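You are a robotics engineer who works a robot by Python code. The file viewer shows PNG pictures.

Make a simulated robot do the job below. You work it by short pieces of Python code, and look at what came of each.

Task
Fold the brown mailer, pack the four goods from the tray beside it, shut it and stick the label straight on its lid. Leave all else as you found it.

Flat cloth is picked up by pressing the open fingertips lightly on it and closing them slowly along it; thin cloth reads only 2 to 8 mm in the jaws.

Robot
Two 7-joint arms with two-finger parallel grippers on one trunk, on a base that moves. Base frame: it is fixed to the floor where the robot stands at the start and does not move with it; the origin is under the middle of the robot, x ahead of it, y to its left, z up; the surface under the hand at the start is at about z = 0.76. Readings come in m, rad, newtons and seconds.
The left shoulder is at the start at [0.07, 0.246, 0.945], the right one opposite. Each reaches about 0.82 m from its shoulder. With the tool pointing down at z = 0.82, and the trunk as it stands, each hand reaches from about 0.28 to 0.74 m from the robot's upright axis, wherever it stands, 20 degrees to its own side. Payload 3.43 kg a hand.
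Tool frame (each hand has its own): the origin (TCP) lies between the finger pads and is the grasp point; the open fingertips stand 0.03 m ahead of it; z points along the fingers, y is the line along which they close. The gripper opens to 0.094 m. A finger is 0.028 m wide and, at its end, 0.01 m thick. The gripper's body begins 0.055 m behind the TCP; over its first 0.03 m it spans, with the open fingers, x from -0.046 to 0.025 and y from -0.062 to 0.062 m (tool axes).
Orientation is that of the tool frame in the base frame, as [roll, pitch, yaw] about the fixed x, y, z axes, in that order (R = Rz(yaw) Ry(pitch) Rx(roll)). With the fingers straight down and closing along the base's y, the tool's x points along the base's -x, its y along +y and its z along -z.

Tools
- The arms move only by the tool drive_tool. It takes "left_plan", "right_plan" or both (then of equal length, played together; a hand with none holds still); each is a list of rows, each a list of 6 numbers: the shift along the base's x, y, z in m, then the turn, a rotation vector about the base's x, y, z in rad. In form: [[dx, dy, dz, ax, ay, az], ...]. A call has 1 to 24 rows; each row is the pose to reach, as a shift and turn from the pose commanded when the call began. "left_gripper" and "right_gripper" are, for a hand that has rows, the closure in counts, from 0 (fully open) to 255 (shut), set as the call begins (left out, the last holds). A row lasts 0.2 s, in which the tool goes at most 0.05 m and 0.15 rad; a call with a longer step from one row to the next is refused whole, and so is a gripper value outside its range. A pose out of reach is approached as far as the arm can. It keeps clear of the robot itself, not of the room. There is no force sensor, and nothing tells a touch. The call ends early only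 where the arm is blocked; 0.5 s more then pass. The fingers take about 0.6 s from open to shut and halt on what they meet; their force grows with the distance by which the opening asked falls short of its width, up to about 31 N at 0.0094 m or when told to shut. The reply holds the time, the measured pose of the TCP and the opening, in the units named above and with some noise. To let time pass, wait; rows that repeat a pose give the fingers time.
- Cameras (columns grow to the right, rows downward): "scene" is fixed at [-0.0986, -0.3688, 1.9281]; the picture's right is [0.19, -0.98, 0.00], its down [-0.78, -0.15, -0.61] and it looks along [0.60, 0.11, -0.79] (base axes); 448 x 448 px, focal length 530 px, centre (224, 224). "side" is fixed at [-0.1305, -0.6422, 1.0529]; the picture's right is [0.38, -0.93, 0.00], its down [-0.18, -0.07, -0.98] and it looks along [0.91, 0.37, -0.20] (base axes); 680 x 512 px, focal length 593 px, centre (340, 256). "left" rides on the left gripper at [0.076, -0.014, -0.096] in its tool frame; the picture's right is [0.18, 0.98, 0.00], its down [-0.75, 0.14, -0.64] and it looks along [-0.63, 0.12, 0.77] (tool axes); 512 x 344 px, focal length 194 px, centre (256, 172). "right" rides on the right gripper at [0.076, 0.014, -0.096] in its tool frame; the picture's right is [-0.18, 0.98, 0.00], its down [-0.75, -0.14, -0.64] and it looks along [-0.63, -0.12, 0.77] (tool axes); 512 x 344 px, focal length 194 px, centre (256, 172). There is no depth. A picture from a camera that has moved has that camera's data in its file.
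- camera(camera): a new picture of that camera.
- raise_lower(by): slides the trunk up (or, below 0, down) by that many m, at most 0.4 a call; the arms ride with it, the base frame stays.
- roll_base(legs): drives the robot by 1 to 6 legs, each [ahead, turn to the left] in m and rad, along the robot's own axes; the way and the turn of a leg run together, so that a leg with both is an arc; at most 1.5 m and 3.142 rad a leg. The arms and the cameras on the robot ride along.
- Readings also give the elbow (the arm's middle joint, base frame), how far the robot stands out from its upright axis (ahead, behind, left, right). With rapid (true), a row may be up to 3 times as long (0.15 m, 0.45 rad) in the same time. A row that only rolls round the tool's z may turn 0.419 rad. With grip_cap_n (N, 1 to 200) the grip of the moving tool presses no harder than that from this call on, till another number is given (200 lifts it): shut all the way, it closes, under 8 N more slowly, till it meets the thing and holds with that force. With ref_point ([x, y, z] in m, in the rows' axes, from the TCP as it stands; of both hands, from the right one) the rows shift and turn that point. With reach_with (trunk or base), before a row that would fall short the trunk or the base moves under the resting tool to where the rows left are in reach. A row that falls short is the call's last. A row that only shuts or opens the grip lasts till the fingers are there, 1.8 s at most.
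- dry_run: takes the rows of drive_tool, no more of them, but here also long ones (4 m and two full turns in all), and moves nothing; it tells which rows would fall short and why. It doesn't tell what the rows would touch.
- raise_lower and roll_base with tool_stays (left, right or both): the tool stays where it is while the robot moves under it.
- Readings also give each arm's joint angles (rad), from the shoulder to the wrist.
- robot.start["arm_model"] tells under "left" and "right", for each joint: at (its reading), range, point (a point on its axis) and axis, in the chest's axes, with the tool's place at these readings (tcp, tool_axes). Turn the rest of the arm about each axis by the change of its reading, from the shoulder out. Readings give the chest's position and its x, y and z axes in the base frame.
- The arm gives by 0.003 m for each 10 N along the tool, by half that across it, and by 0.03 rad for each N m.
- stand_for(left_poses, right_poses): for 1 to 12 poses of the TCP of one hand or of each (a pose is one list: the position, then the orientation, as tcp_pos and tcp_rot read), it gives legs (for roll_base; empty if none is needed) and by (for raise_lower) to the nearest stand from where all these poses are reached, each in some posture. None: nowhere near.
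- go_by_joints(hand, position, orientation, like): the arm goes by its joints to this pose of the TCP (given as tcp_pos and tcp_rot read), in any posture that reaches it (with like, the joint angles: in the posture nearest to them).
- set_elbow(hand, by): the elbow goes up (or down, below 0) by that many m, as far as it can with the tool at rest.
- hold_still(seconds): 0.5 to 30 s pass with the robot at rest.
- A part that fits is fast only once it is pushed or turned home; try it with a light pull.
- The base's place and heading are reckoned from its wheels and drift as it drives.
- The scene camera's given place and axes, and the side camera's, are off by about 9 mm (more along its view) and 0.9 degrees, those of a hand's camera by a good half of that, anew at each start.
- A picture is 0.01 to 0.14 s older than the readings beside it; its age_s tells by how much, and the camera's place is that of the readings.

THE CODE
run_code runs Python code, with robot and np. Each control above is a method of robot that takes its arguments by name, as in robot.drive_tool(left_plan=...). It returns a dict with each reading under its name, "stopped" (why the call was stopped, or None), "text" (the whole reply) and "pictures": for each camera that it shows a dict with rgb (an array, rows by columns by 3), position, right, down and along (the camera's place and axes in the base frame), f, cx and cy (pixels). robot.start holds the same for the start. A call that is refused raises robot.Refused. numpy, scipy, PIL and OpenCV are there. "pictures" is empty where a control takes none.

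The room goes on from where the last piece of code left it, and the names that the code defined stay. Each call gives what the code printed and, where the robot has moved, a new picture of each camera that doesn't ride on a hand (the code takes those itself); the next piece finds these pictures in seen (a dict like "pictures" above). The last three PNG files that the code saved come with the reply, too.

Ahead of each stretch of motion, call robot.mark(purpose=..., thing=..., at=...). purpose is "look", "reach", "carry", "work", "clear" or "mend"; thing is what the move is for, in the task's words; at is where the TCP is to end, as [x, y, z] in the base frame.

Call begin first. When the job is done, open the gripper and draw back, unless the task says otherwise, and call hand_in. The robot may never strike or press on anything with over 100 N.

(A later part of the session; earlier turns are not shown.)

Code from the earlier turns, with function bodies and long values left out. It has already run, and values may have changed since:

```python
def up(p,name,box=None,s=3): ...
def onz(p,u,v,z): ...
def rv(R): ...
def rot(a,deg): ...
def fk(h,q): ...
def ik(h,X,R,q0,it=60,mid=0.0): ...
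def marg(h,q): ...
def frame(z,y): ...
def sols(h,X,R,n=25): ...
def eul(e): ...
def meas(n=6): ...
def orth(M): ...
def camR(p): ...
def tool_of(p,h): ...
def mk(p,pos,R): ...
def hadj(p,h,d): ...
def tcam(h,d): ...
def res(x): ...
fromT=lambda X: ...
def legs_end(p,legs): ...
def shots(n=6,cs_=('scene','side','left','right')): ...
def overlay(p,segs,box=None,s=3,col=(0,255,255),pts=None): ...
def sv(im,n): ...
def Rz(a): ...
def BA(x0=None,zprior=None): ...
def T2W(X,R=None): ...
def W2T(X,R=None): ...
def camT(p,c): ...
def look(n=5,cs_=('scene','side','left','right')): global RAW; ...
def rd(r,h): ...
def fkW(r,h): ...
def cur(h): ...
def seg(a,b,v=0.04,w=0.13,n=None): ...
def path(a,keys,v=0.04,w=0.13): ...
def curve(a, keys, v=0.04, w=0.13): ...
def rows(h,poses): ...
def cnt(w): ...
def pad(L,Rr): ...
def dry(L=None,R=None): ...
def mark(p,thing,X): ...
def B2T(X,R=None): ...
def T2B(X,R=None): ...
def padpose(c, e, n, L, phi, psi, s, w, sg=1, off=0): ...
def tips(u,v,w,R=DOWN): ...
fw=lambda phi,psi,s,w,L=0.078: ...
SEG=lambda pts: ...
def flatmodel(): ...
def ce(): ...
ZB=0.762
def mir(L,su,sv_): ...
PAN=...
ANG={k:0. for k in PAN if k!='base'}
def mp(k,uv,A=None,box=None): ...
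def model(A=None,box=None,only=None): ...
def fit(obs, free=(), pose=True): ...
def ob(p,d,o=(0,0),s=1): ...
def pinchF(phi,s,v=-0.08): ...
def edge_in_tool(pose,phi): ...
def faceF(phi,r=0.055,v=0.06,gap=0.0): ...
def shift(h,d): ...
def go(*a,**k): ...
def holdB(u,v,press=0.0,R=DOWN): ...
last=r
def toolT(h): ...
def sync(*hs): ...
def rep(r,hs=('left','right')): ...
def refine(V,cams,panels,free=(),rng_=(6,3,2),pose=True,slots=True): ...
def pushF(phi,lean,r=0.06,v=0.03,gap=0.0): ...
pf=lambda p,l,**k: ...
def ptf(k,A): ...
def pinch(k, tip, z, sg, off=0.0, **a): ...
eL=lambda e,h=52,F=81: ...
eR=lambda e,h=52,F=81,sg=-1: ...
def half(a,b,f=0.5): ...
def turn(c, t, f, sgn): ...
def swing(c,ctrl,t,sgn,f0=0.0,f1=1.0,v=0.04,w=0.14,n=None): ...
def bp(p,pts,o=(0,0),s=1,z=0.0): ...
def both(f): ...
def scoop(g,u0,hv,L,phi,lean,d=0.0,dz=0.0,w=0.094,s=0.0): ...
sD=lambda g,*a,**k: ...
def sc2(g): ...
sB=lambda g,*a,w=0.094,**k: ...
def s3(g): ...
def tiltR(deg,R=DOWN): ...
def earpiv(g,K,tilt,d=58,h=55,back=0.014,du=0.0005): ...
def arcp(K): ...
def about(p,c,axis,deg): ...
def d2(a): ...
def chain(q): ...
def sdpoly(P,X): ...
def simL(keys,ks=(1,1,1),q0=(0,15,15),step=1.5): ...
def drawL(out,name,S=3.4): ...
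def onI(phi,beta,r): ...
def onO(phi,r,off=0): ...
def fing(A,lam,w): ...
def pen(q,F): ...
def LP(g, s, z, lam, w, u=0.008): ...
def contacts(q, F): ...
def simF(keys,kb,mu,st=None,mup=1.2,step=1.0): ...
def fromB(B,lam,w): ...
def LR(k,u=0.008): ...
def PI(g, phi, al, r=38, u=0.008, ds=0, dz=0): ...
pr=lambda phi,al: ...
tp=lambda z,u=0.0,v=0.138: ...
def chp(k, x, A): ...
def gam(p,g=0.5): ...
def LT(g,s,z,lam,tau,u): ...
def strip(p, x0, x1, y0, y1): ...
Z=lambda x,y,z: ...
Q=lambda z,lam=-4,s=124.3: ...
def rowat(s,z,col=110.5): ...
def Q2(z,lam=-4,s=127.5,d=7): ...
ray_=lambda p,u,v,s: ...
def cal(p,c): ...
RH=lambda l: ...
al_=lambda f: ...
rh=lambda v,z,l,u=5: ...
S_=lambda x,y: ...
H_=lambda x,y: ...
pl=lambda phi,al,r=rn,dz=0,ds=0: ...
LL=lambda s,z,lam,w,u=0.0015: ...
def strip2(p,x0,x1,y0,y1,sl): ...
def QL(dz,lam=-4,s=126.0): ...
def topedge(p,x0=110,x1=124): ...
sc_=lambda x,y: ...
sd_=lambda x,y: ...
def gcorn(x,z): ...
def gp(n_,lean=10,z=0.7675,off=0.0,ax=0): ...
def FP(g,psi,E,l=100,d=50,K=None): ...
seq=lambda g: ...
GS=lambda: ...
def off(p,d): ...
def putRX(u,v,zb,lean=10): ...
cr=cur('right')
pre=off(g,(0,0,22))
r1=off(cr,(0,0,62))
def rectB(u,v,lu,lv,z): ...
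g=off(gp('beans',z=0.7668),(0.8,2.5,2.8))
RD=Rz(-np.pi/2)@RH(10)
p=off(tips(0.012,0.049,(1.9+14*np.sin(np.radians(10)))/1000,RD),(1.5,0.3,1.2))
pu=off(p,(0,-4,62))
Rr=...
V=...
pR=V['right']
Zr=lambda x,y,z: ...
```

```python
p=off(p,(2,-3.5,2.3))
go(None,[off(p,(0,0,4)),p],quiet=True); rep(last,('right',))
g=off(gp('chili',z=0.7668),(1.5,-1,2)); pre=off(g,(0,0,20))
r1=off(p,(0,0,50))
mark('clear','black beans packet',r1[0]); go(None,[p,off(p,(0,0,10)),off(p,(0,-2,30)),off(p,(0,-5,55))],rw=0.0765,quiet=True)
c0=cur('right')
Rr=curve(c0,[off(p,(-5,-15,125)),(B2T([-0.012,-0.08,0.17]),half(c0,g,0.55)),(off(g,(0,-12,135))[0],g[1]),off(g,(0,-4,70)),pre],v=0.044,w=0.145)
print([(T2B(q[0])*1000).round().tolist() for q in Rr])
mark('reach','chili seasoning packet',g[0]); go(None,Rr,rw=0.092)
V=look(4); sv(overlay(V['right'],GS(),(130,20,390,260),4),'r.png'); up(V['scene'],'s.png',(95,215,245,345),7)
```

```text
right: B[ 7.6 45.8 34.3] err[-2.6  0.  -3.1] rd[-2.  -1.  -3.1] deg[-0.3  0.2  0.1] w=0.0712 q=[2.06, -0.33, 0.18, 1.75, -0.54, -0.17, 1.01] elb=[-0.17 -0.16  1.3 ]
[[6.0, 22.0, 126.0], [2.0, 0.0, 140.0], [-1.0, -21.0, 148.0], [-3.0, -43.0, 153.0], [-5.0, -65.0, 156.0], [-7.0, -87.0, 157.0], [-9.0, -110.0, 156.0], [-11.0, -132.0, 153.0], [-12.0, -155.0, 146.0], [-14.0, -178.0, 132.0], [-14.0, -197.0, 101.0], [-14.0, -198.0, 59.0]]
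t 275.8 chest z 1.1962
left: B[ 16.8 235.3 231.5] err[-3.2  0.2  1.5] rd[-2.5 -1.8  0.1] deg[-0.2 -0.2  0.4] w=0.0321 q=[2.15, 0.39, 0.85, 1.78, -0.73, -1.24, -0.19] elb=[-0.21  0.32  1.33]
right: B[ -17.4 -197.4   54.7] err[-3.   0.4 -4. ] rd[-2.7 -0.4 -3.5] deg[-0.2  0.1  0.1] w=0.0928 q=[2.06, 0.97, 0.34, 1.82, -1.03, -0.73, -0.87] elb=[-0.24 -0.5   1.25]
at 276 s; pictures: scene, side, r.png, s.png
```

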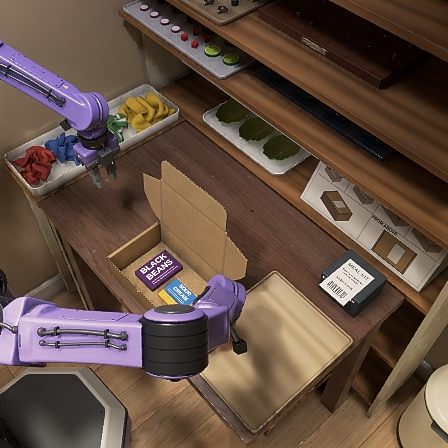

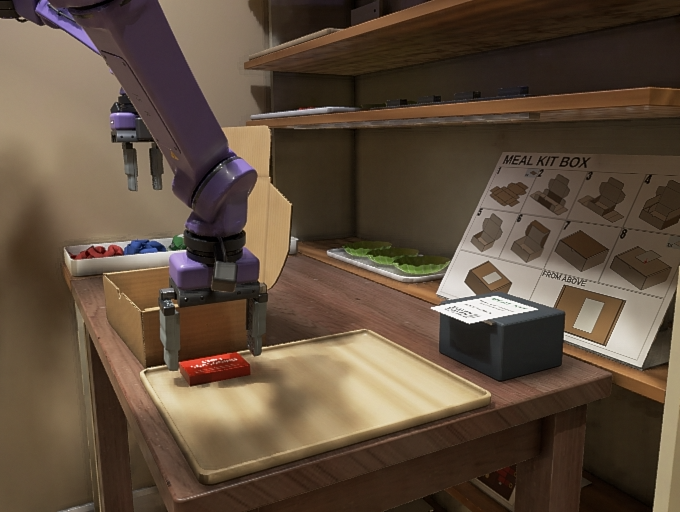

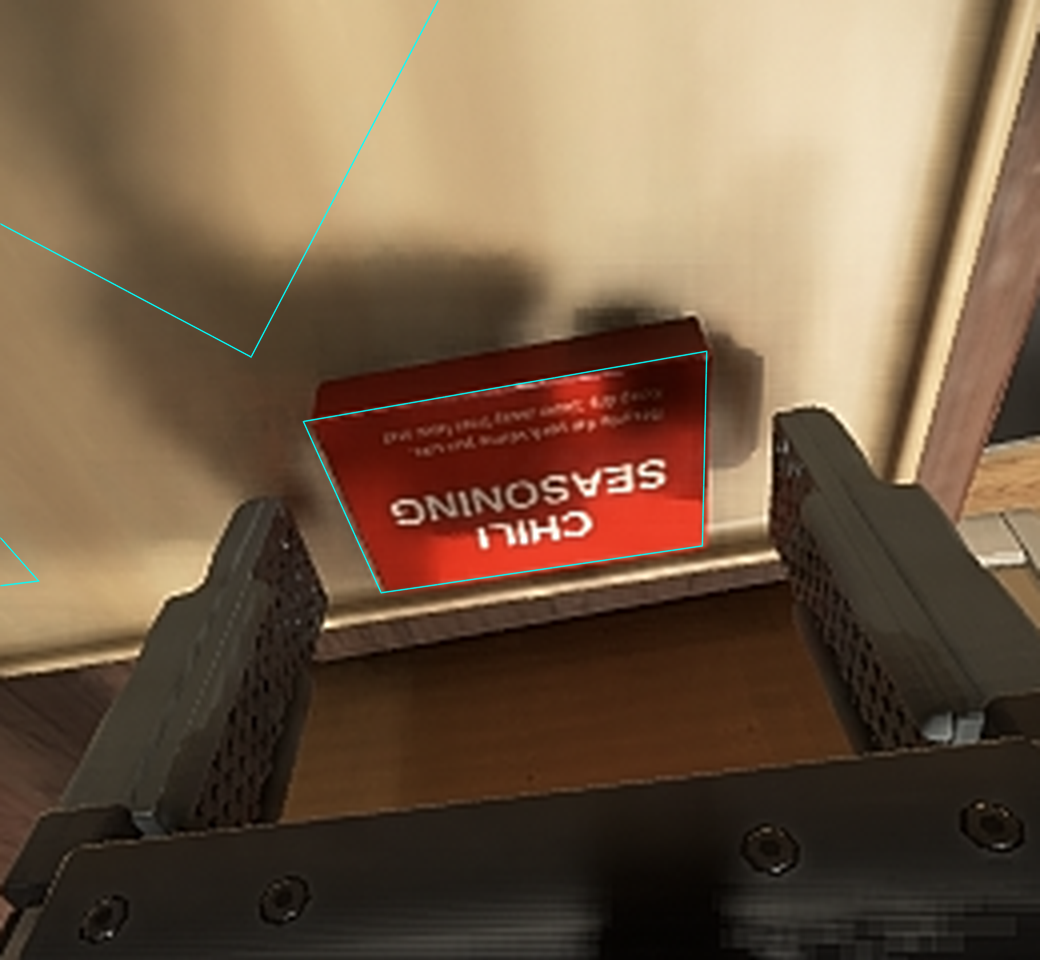

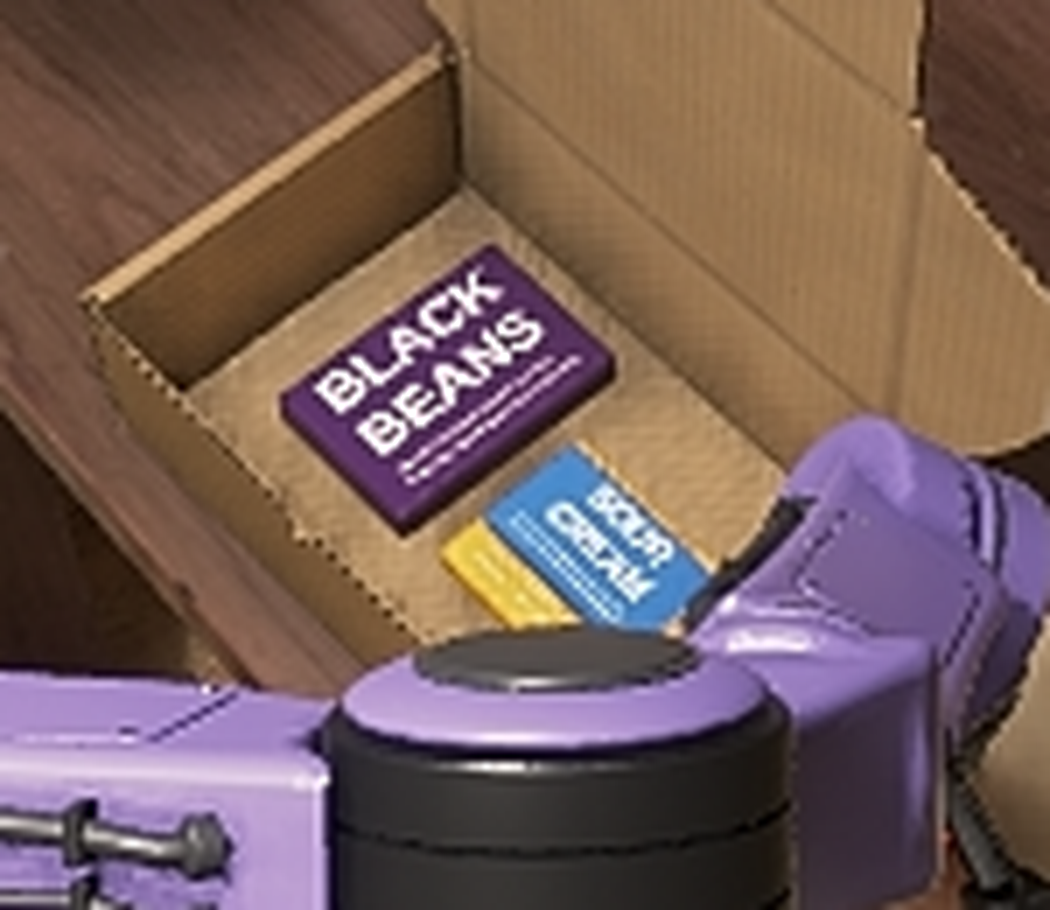

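```python
g=off(gp('chili',z=0.7668),(2,-0.5,3.7))
go(None,[off(g,(0,0,6)),g],quiet=True); rep(last,('right',))
go(None,[g],rw=0,grip_cap_n=10,quiet=True); print('w',last['right_width'])
p=off(putRX(6,45,14.0),(2,0.5,1.5)); pu=off(p,(0,0,55))
Rr=[off(g,(0,-1,20)),off(g,(0,-2,55))]+curve(off(g,(0,-2,55)),[off(g,(0,-2,125)),(B2T([-0.003,-0.09,0.165]),p[1]),off(p,(-3,0,110)),pu],v=0.044)+seg(pu,off(p,(0,0,10)),n=2)+[off(p,(0,0,3)),p]
print([(T2B(q[0])*1000).round().tolist() for q in Rr])
if 0.068<last['right_width']<0.078:
    mark('carry','chili seasoning packet',p[0]); go(None,Rr)
    V=look(6); up(V['right'],'r.png',None,2)
    sv(overlay(V['side'],model(only=['base','K','lid','tuck','dL','dR','oR','F']),(90,110,320,380),4),'d.png'); sv(overlay(V['scene'],model(only=['base','K','lid','tuck','dL','dR','oR','F']),(90,150,260,345),5.5),'s.png')
```

```text
right: B[ -14.5 -198.1   37.3] err[-0.6 -0.7 -3.1] rd[-1.2  0.5 -3.8] deg[-0.3 -0.   0.1] w=0.0928 q=[1.99, 0.94, 0.36, 1.77, -1.03, -0.68, -0.89] elb=[-0.23 -0.49  1.24]
w 0.0739
[[-14.0, -198.0, 60.0], [-14.0, -199.0, 95.0], [-12.0, -183.0, 132.0], [-9.0, -145.0, 149.0], [-5.0, -104.0, 155.0], [-2.0, -63.0, 155.0], [1.0, -22.0, 149.0], [5.0, 17.0, 136.0], [8.0, 40.0, 104.0], [8.0, 40.0, 82.0], [8.0, 40.0, 59.0], [8.0, 40.0, 52.0], [8.0, 40.0, 49.0]]
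t 281.3 chest z 1.194
left: B[ 15.9 235.4 230.1] err[-4.2  0.2  0.1] rd[-2.8 -1.8 -1.2] deg[-0.2 -0.2  0.3] w=0.0321 q=[2.16, 0.4, 0.86, 1.78, -0.72, -1.25, -0.19] elb=[-0.21  0.33  1.33]
right: B[ 6.9 40.  50.7] err[-1.1 -0.3  1.5] rd[-1.9 -0.1  1.2] deg[-0.2 -0.1 -0.1] w=0.074 q=[1.89, 0.28, 0.56, 1.71, -0.95, -0.58, -0.42] elb=[-0.14 -0.32  1.26]
at 281 s; pictures: scene, side, r.png, d.png, s.png
```

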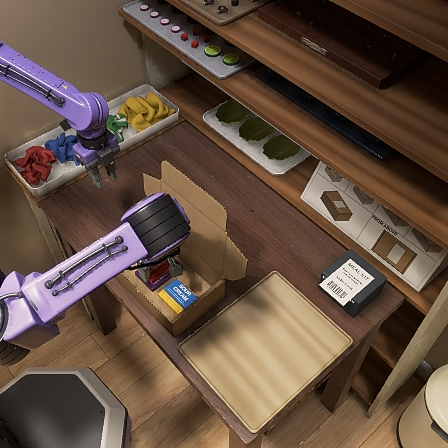

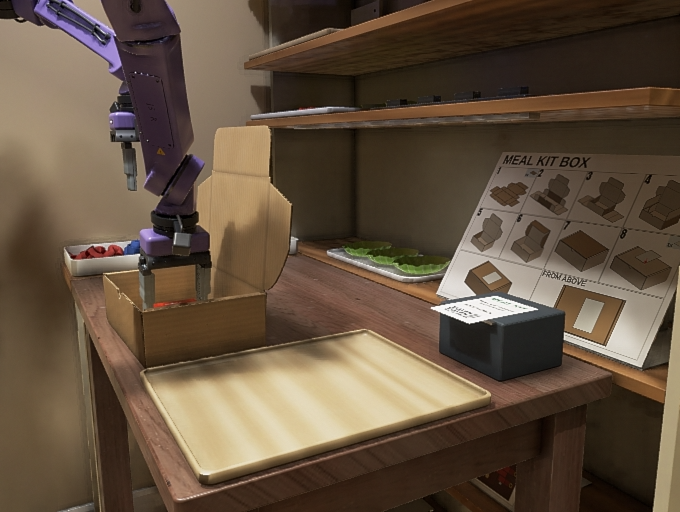

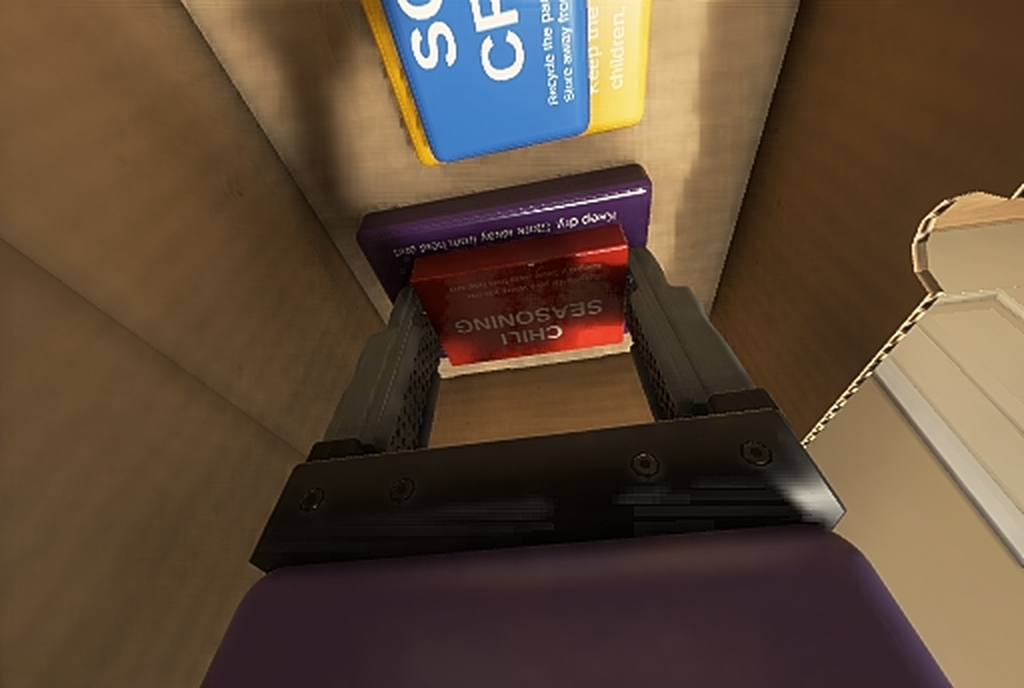

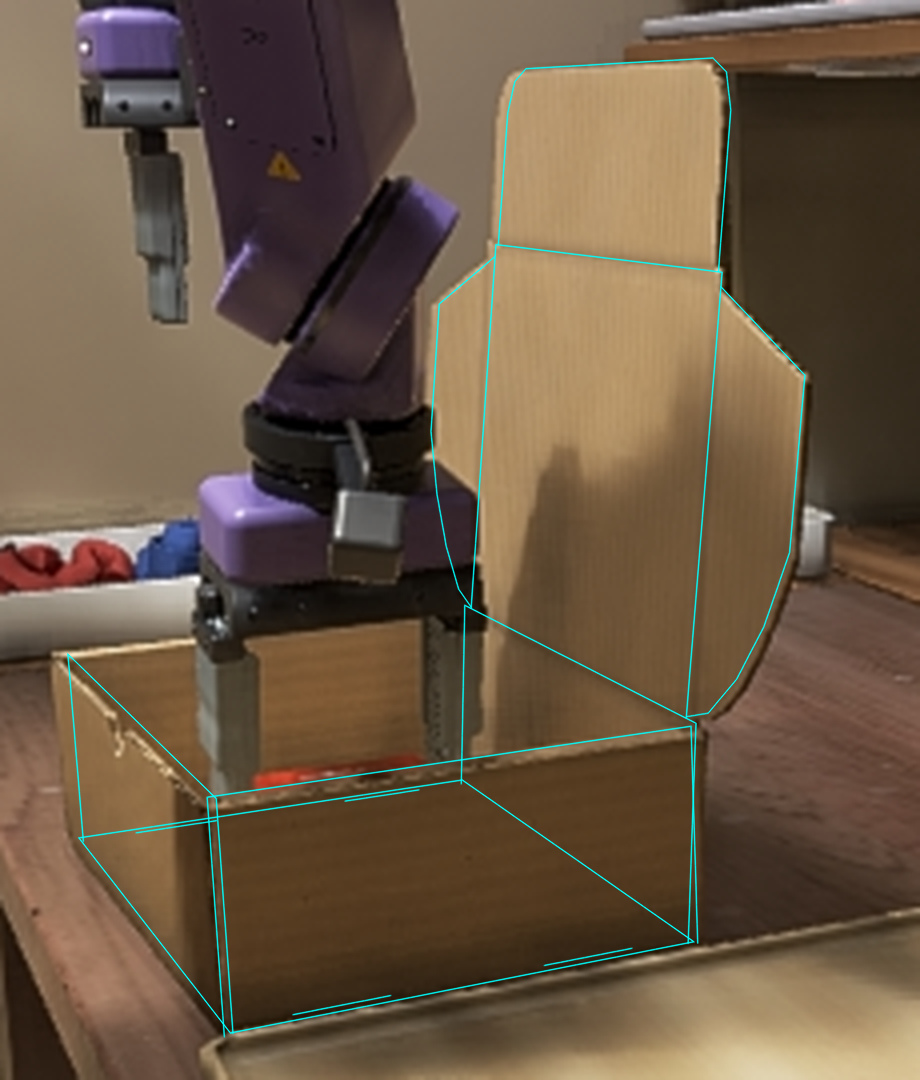

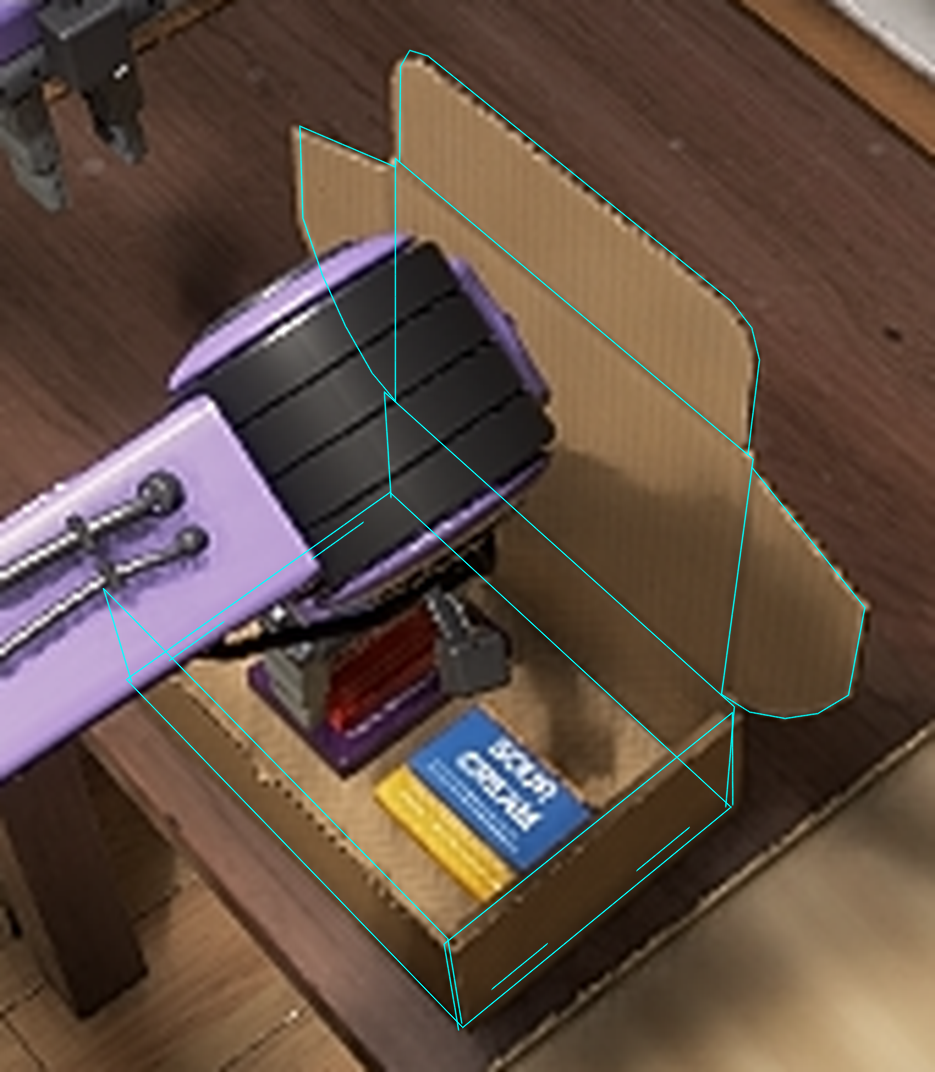

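```python
ANG.update(F=87)
cr=cur('right'); cl=cur('left')
mark('clear','chili seasoning packet',off(cr,(0,0,60))[0])
go(None,[off(cr,(0,0,2)),off(cr,(0,0,3)),off(cr,(0,0,20)),off(cr,(0,-8,50))],rw=0.083,quiet=True)
E0=180-ANG['K']-ANG['lid']; print(E0)
pL_=off(FP(1,0,E0,l=158,d=54),(3,0.5,0)); pR_=off(FP(-1,0,E0,l=158,d=54),(2.5,-2,2.5))
c0=cur('right')
Rr=curve(c0,[off(c0,(-5,-30,90)),(B2T([0.0,-0.17,0.24]),half(c0,pR_,0.6)),off(pR_,(-45,-12,25)),pR_],v=0.042)
L=curve(cl,[off(pL_,(-35,30,25)),pL_],v=0.022); L=[cl]*(len(Rr)-len(L))+L
print([(T2B(q[0])*1000).round().tolist() for q in Rr],[(T2B(q[0])*1000).round().tolist() for q in L])
dry(L,Rr)
mark('reach','side flaps of the lid',FP(-1,0,E0)[0])
go(L,Rr,lw=0.030,rw=0.030)
V=look(6)
only=['base','K','lid','tuck','dL','dR','oR','oL','F']
sv(overlay(V['left'],model(only=only),(150,40,370,240),4),'l.png'); sv(overlay(V['right'],model(only=only),(150,40,370,240),4),'r.png'); up(V['scene'],'s.png',(95,150,265,345),5.5)
```

```text
96.8
[[6.0, 12.0, 134.0], [6.0, -17.0, 163.0], [8.0, -50.0, 188.0], [14.0, -83.0, 211.0], [24.0, -117.0, 233.0], [42.0, -147.0, 254.0], [71.0, -169.0, 271.0], [111.0, -170.0, 268.0]] [[20.0, 235.0, 230.0], [20.0, 235.0, 230.0], [34.0, 226.0, 243.0], [48.0, 217.0, 256.0], [64.0, 206.0, 265.0], [80.0, 194.0, 271.0], [96.0, 181.0, 272.0], [111.0, 168.0, 265.0]]
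8 rows: every row is in reach
t 284.9 chest z 1.1957
left: B[107.8 169.8 264.8] err[-3.6  1.8 -0.4] rd[-4.2 -1.6 -0.1] deg[-0.1 -0.3  0.3] w=0.03 q=[1.96, 0.05, 0.95, 1.06, -0.33, -1.65, -0.32] elb=[-0.17  0.22  1.29]
right: B[ 109.8 -171.3  265.7] err[-0.9 -1.7 -2.1] rd[-0.6 -0.1 -0.9] deg[-0.3 -0.4  0. ] w=0.0531 q=[2.24, 0.6, 0.52, 1.37, -0.37, -1.53, -0.79] elb=[-0.2  -0.41  1.33]
at 286 s; pictures: scene, side, l.png, r.png, s.png
```

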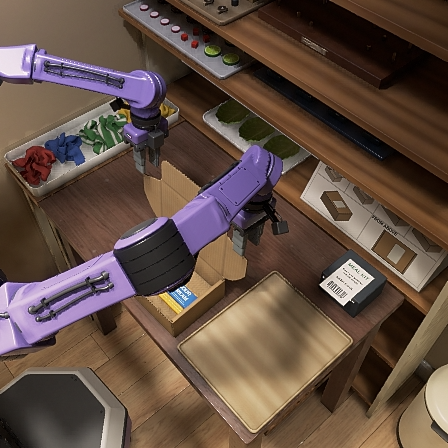

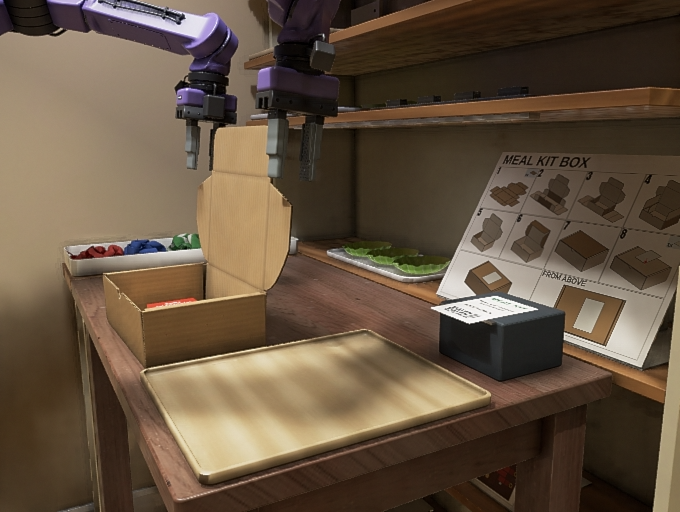

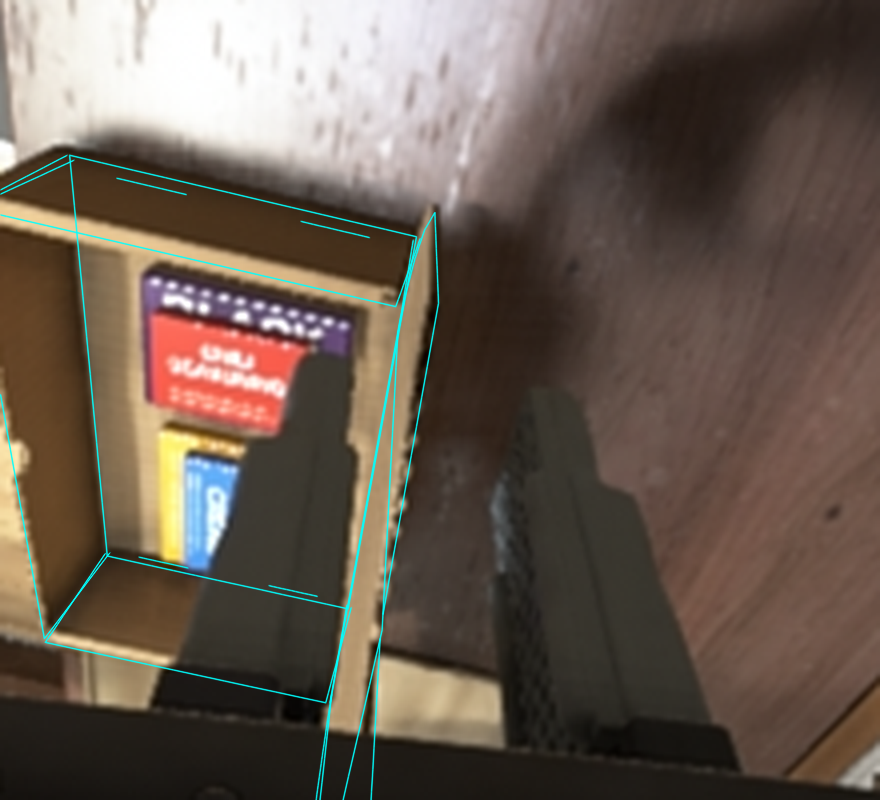

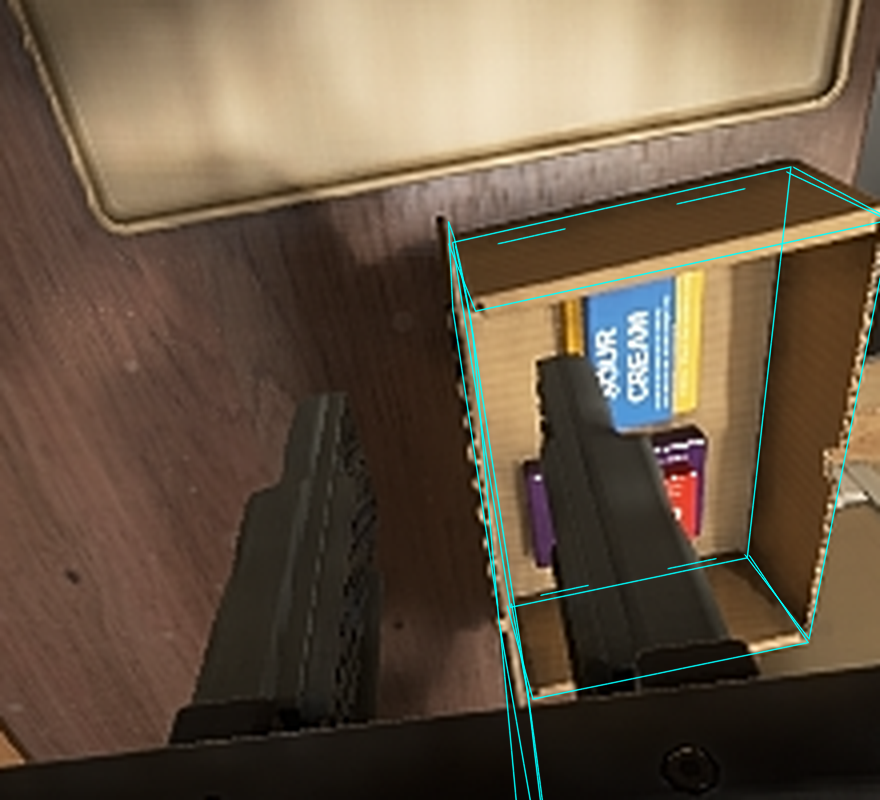

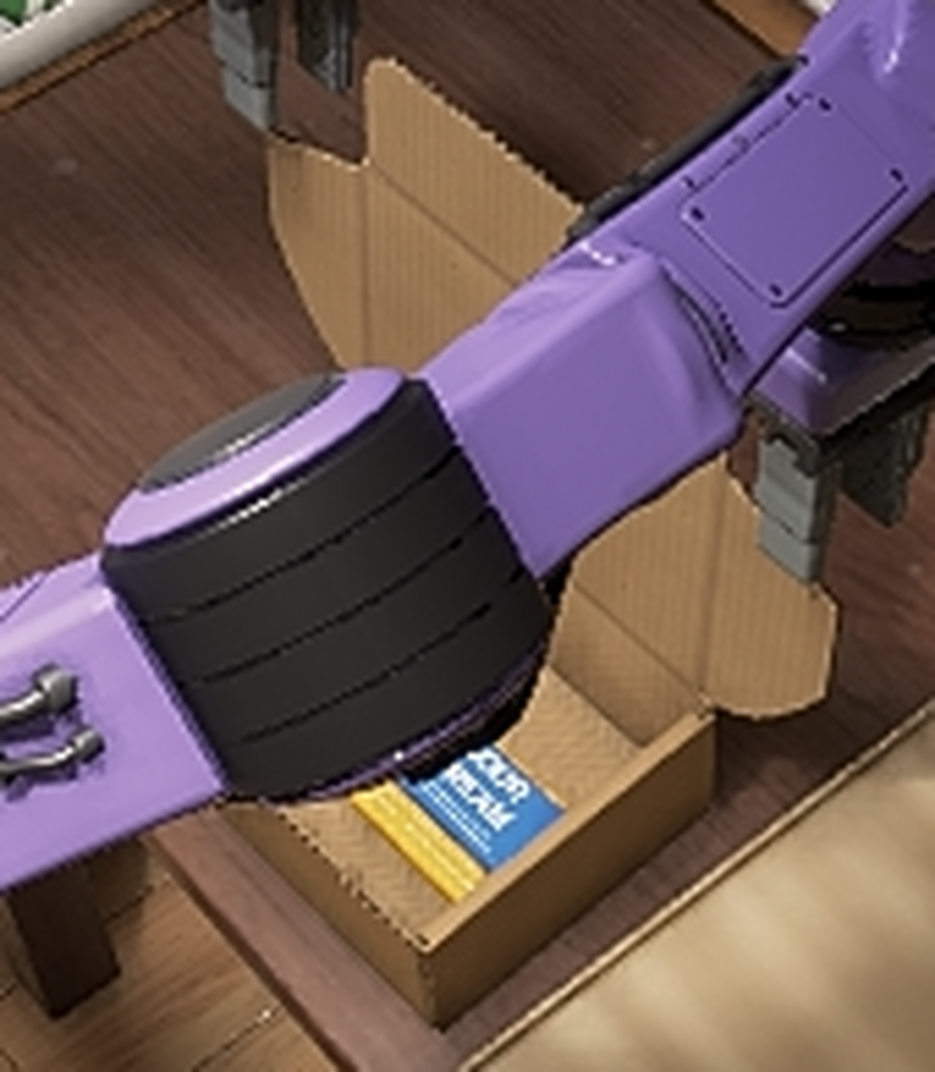

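```python
CO={1:(2.2,0,0),-1:(1.8,-1,1.8)}
FQ=lambda g,psi,E,l=108:off(FP(g,psi,E,l=l,d=54),CO[g])
L=seg(cur('left'),FQ(1,0,E0),n=3); Rr=seg(cur('right'),FQ(-1,0,E0),n=3)
ks_=[(psi,E0-(E0-89)*psi/93) for psi in np.r_[3,np.linspace(10.5,93,11)]]
L2=[FQ(1,*k) for k in ks_]; R2=[FQ(-1,*k) for k in ks_]
ks3=[(93,E) for E in (84,77,70,63,56,50,45,41,40)]
L3=[FQ(1,*k) for k in ks3]; R3=[FQ(-1,*k) for k in ks3]
dry(L+L2+L3,Rr+R2+R3)
go(L,Rr,quiet=True)
go([L[-1]],[Rr[-1]],lw=0,rw=0,grip_cap_n=12)
if max(last['left_width'],last['right_width'])<0.008:
    mark('work','side flaps of the lid: fold them in',R2[-1][0]); go(L2,R2)
V=look(6); ANG.update(dL=93,dR=93,lid=180-86-89)
sv(overlay(V['left'],model(only=only),None,2),'l.png'); sv(overlay(V['right'],model(only=only),None,2),'r.png'); sv(overlay(V['side'],model(only=only),(90,80,320,380),3.6),'d.png')
```

```text
24 rows: every row is in reach
t 289.1 chest z 1.1943
left: B[100.7 167.8 215.4] err[-4.   0.2 -0.2] rd[-2.   0.2 -1.7] deg[ 0.  -0.2  0.3] w=0.0063 q=[1.88, 0.05, 0.93, 1.09, -0.43, -1.54, -0.34] elb=[-0.16  0.23  1.27]
right: B[ 102.3 -169.4  215.2] err[-1.8 -0.9 -2.2] rd[-1.  -1.3 -2. ] deg[-0.3 -0.2  0.1] w=0.0064 q=[2.16, 0.61, 0.52, 1.41, -0.47, -1.4, -0.81] elb=[-0.19 -0.41  1.31]
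t 292.0 chest z 1.1955
left: B[ 29.9 110.  215.7] err[-2.1 -0.6  0.1] rd[-2.1 -0.6 -0.1] deg[0.4 0.1 0.7] w=0.0063 q=[2.27, -0.22, 0.62, 1.46, -0.18, -1.04, 1.19] elb=[-0.21  0.15  1.36]
right: B[  30.6 -113.5  215. ] err[-0.8 -1.8 -2.4] rd[-0.8 -0.9 -1.7] deg[-0.4 -0.2 -0.1] w=0.0064 q=[2.53, 0.27, 0.13, 1.9, -0.29, -0.79, 0.63] elb=[-0.22 -0.34  1.41]
at 292 s; pictures: scene, side, l.png, r.png, d.png
```

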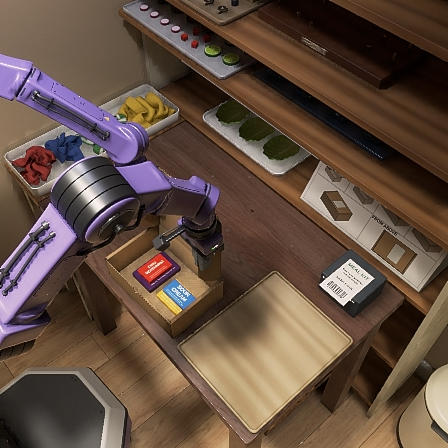

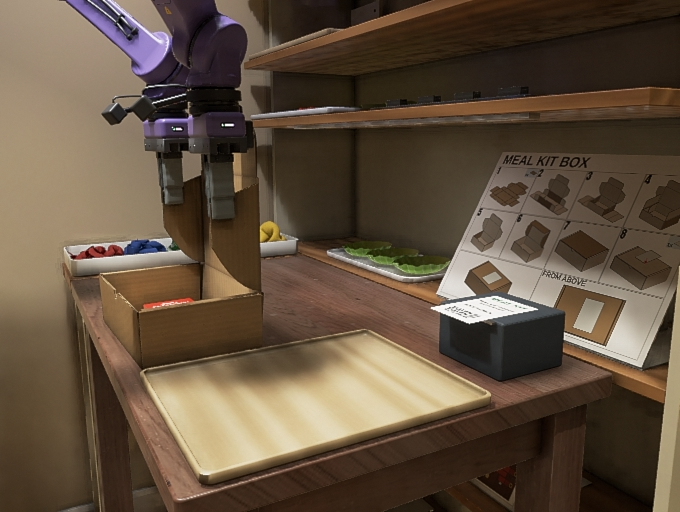

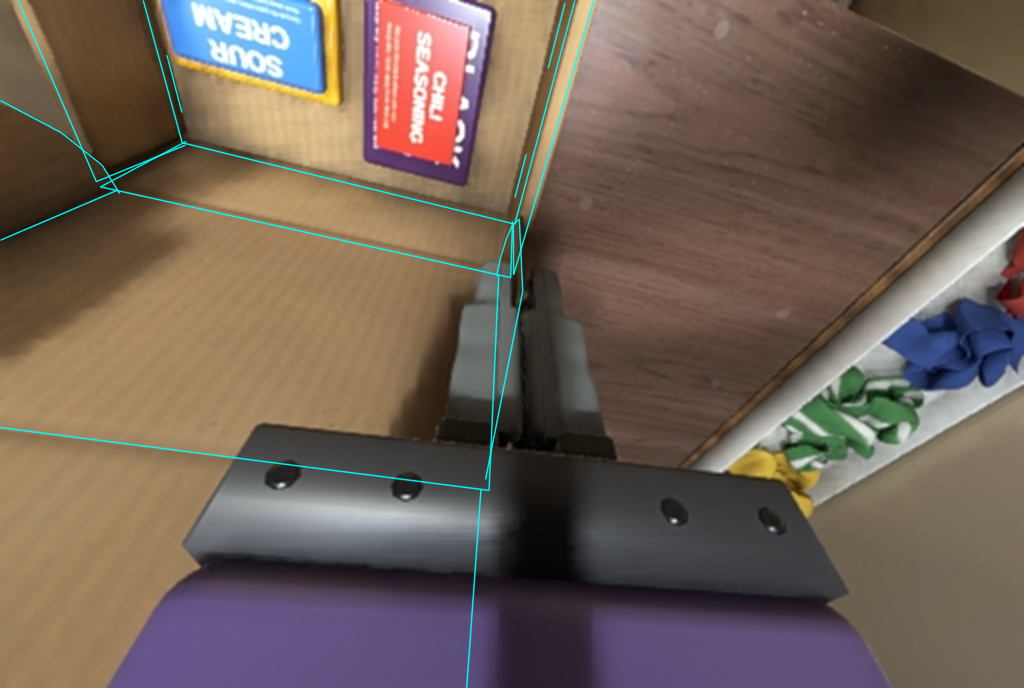

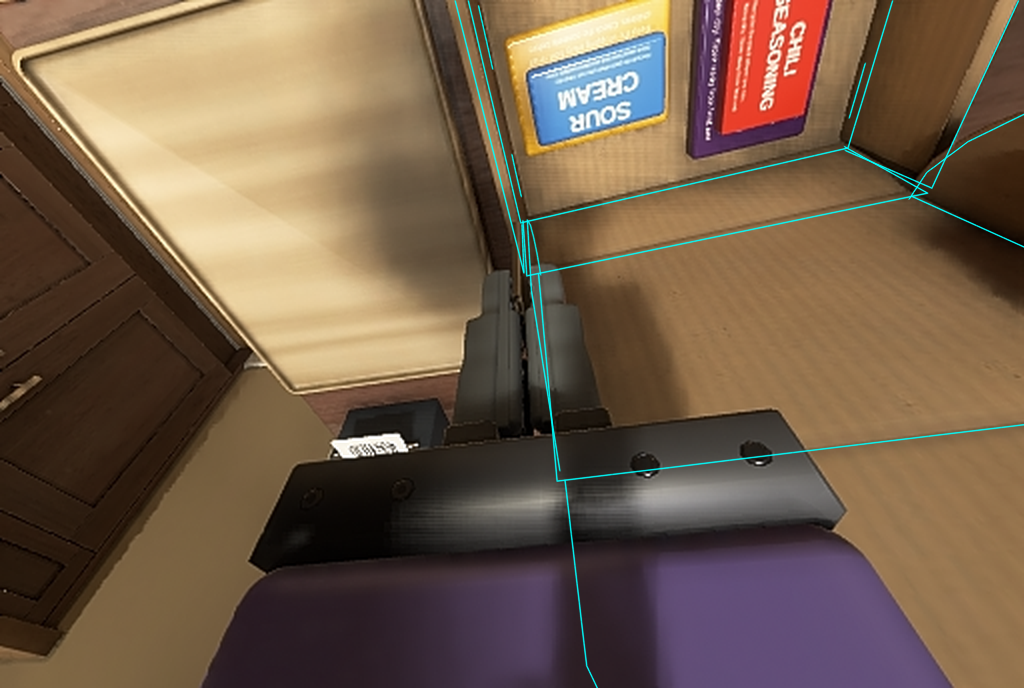

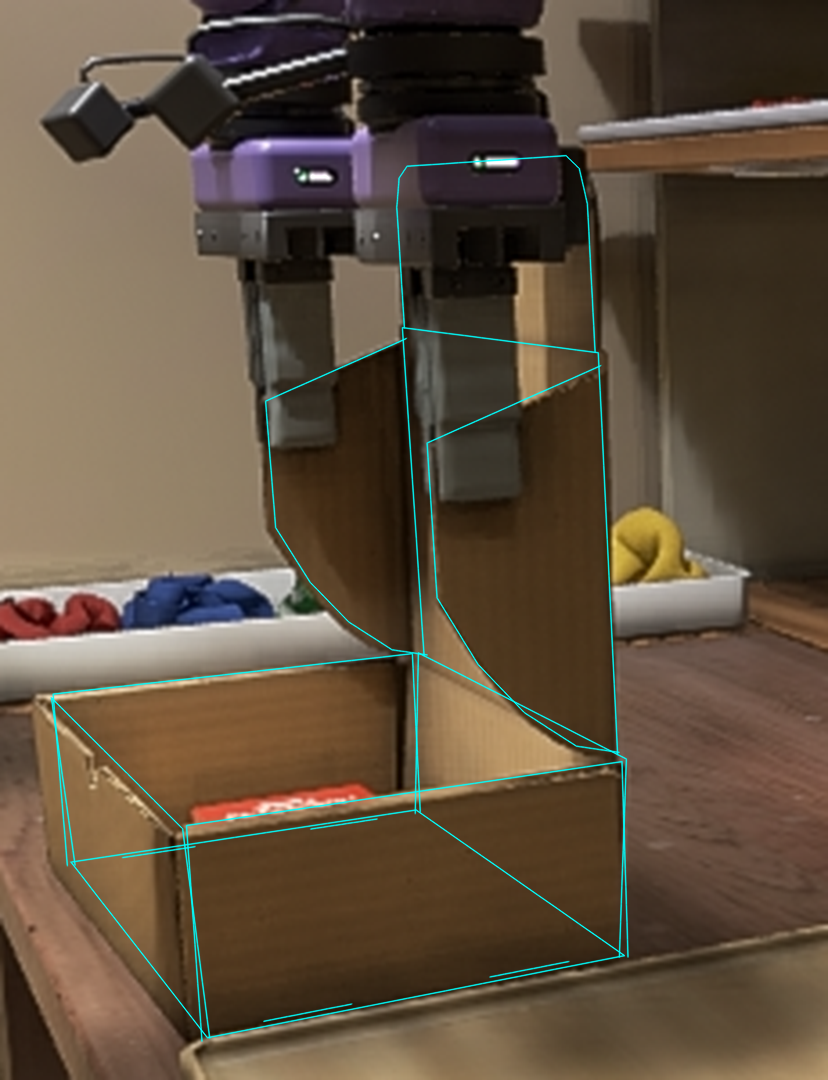

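```python
import inspect
V=look(5)
print({k:(v[0],v[1],v[2]) for k,v in PAN.items()})
print(PAN['lid'][3],PAN['tuck'][3],PAN['dL'][3],PAN['F'][3])
sv(overlay(V['scene'],model(only=['F','K','lid','tuck','dL','dR','oL','oR']),(100,80,448,400),3),'a.png')
sv(overlay(V['side'],model(only=['F','K','lid','tuck','dL','dR','oL','oR']),None,1.6),'b.png')
im=np.vstack([overlay(V['left'],[],None,1.8),overlay(V['right'],[],None,1.8)]); sv(im,'c.png')
rep(last)
print(len(L3),len(R3))
for p in L3: print((T2B(p[0])*1000).round(1), T2B(*p)[1][:,2].round(2))
```

```text
{'base': (None, None, None), 'F': ('base', (-80.5, 0), (-1, 0)), 'K': ('base', (80.5, 0), (1, 0)), 'lid': ('K', (160.5, 0), (1, 0)), 'tuck': ('lid', (317, 0), (1, 0)), 'eFL': ('F', (0, 121.8), (0, 1)), 'eKL': ('K', (0, 121.8), (0, 1)), 'dL': ('lid', (0, 113.5), (0, 1)), 'oL': ('base', (0, 124.5), (0, 1)), 'bL': ('oL', (0, 204.4), (0, 1)), 'iL': ('bL', (0, 210.5), (0, 1)), 'eFR': ('F', (0, -121.8), (0, -1)), 'eKR': ('K', (0, -121.8), (0, -1)), 'dR': ('lid', (0, -113.5), (0, -1)), 'oR': ('base', (0, -124.5), (0, -1)), 'bR': ('oR', (0, -204.4), (0, -1)), 'iR': ('bR', (0, -210.5), (0, -1))}
[(160.5, -113.5), (317, -113.5), (317, 113.5), (160.5, 113.5)] [(317, -110.5), (372, -110), (385, -104), (390, -92), (390, 92), (385, 104), (372, 110), (317, 110.5)] [(161, 113.5), (166, 131), (182, 151), (203, 168), (230, 182), (287.6, 182), (312, 113.5)] [(-80.5, -121.8), (-158.7, -121.8), (-158.7, 121.8), (-80.5, 121.8)]
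left: B[ 29.9 110.  215.7] err[-2.1 -0.6  0.1] rd[-2.1 -0.6 -0.1] deg[0.4 0.1 0.7] w=0.0063 q=[2.27, -0.22, 0.62, 1.46, -0.18, -1.04, 1.19] elb=[-0.21  0.15  1.36]
right: B[  30.6 -113.5  215. ] err[-0.8 -1.8 -2.4] rd[-0.8 -0.9 -1.7] deg[-0.4 -0.2 -0.1] w=0.0064 q=[2.53, 0.27, 0.13, 1.9, -0.29, -0.79, 0.63] elb=[-0.22 -0.34  1.41]
9 9
[ 20.2 110.6 210.2] [ 0.1  -0.   -0.99]
[  4.7 110.6 200.9] [ 0.22  0.   -0.97]
[ -9.6 110.6 189.8] [ 0.34 -0.   -0.94]
[-22.4 110.6 177. ] [ 0.45  0.   -0.89]
[-33.6 110.6 162.8] [ 0.56 -0.   -0.83]
[-41.7 110.6 149.6] [ 0.64 -0.   -0.77]
[-47.4 110.6 138. ] [ 0.71 -0.   -0.71]
[-51.2 110.6 128.4] [ 0.75 -0.   -0.66]
[-52.1 110.6 126. ] [ 0.77 -0.   -0.64]
at 292 s; pictures: a.png, b.png, c.png
```

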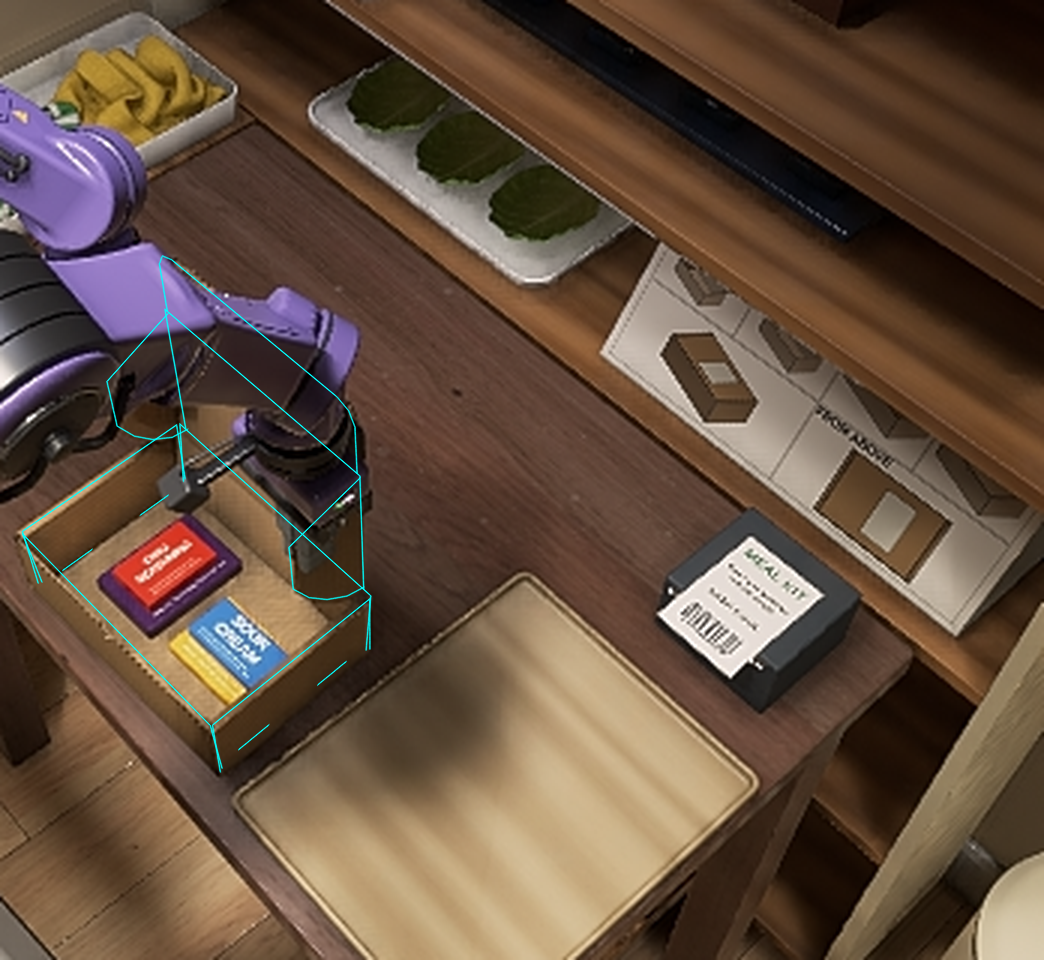

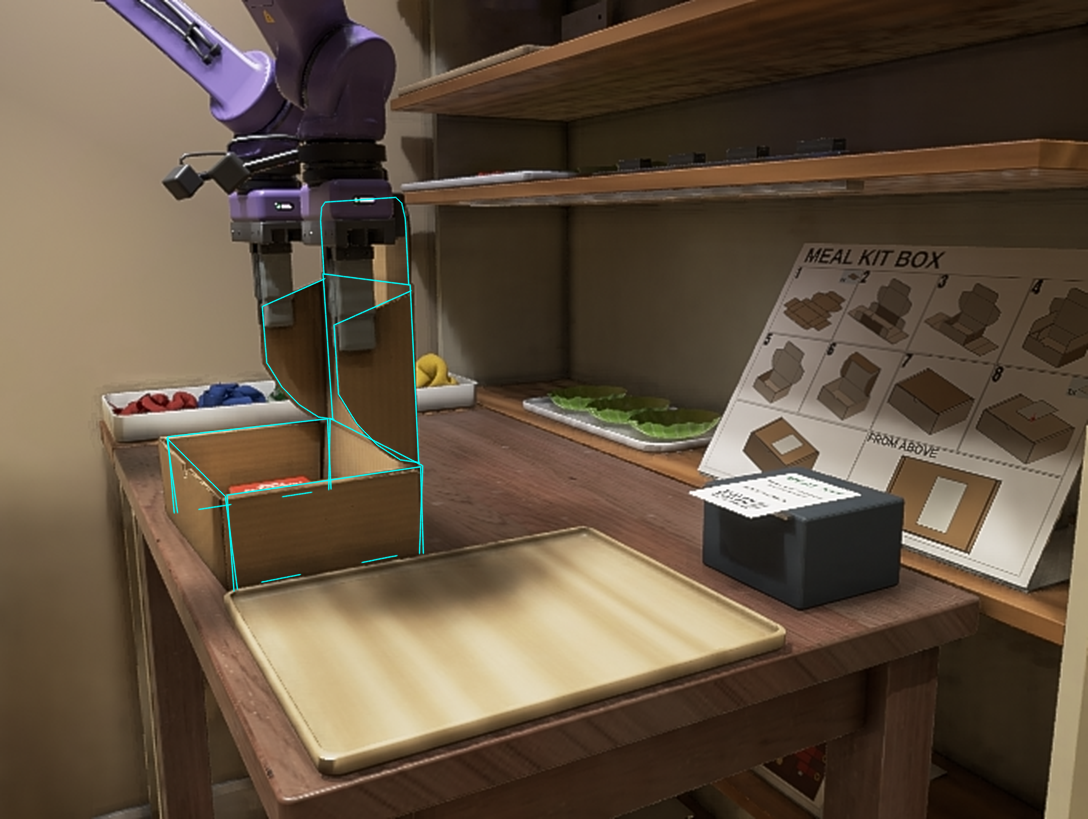

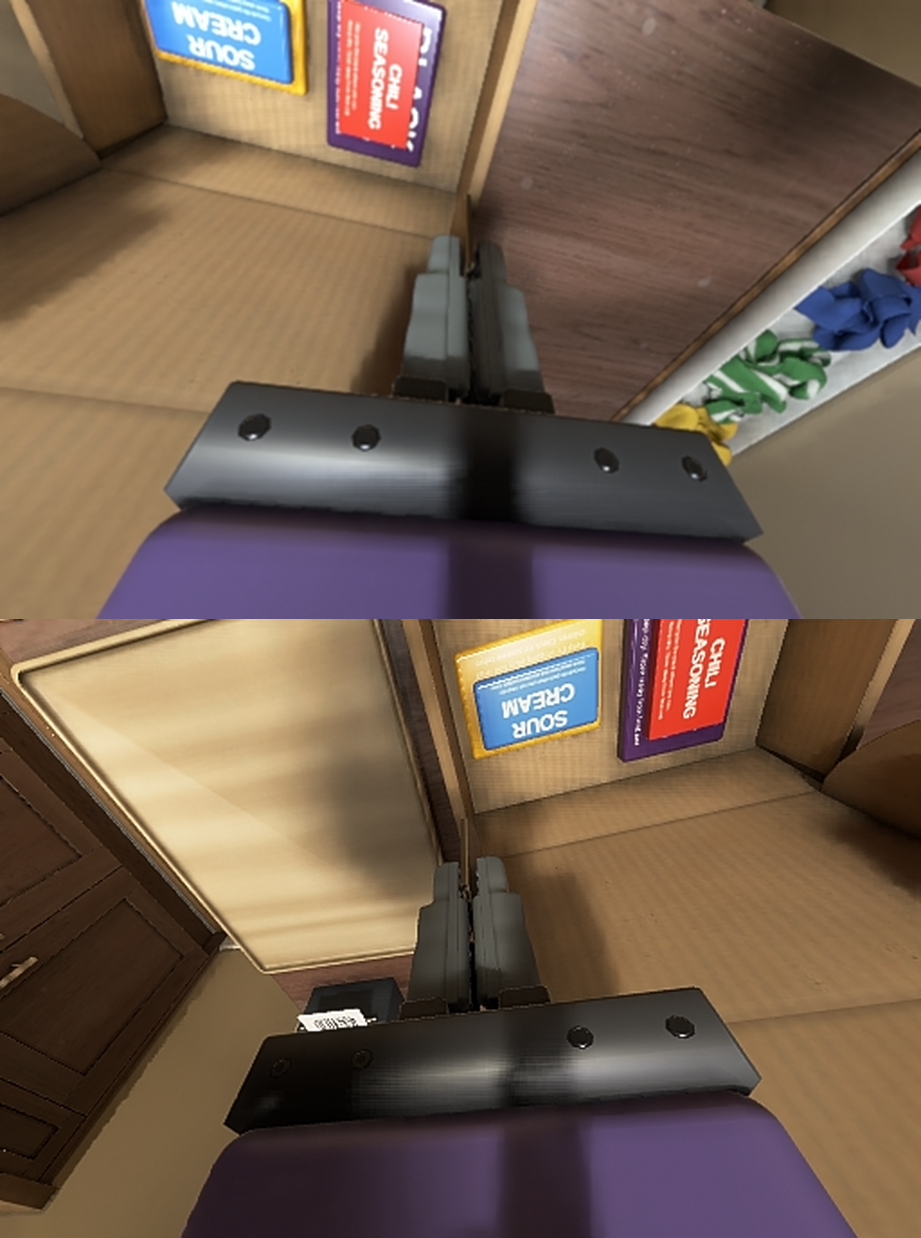

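```python
mark('work','mailer lid (bring the dust flaps inside the side walls)',R3[-1][0])
go(L3[:5],R3[:5])
ANG['lid']=180-86-56
V=look(3)
sv(overlay(V['side'],model(only=['F','K','lid','tuck','dL','dR','oL','oR']),(0,60,400,420),2.6),'b.png')
im=np.vstack([overlay(V['left'],[],None,1.8),overlay(V['right'],[],None,1.8)]); sv(im,'c.png')
```

```text
t 294.7 chest z 1.1957
left: B[-36.4 109.4 162. ] err[-2.8 -1.3 -0.8] rd[-1.4 -1.4  0.1] deg[-0.1 -0.2  0.5] w=0.0063 q=[2.12, -0.1, 0.86, 1.99, -1.66, -1.11, 2.58] elb=[-0.19  0.18  1.33]
right: B[ -36.5 -113.6  162.6] err[-2.4 -2.  -2. ] rd[-3.5 -1.9 -1.4] deg[-0.2 -0.3 -0.1] w=0.0064 q=[2.52, -0.08, -0.05, 2.46, -0.27, 0.63, 0.06] elb=[-0.22 -0.24  1.41]
at 295 s; pictures: scene, side, b.png, c.png
```

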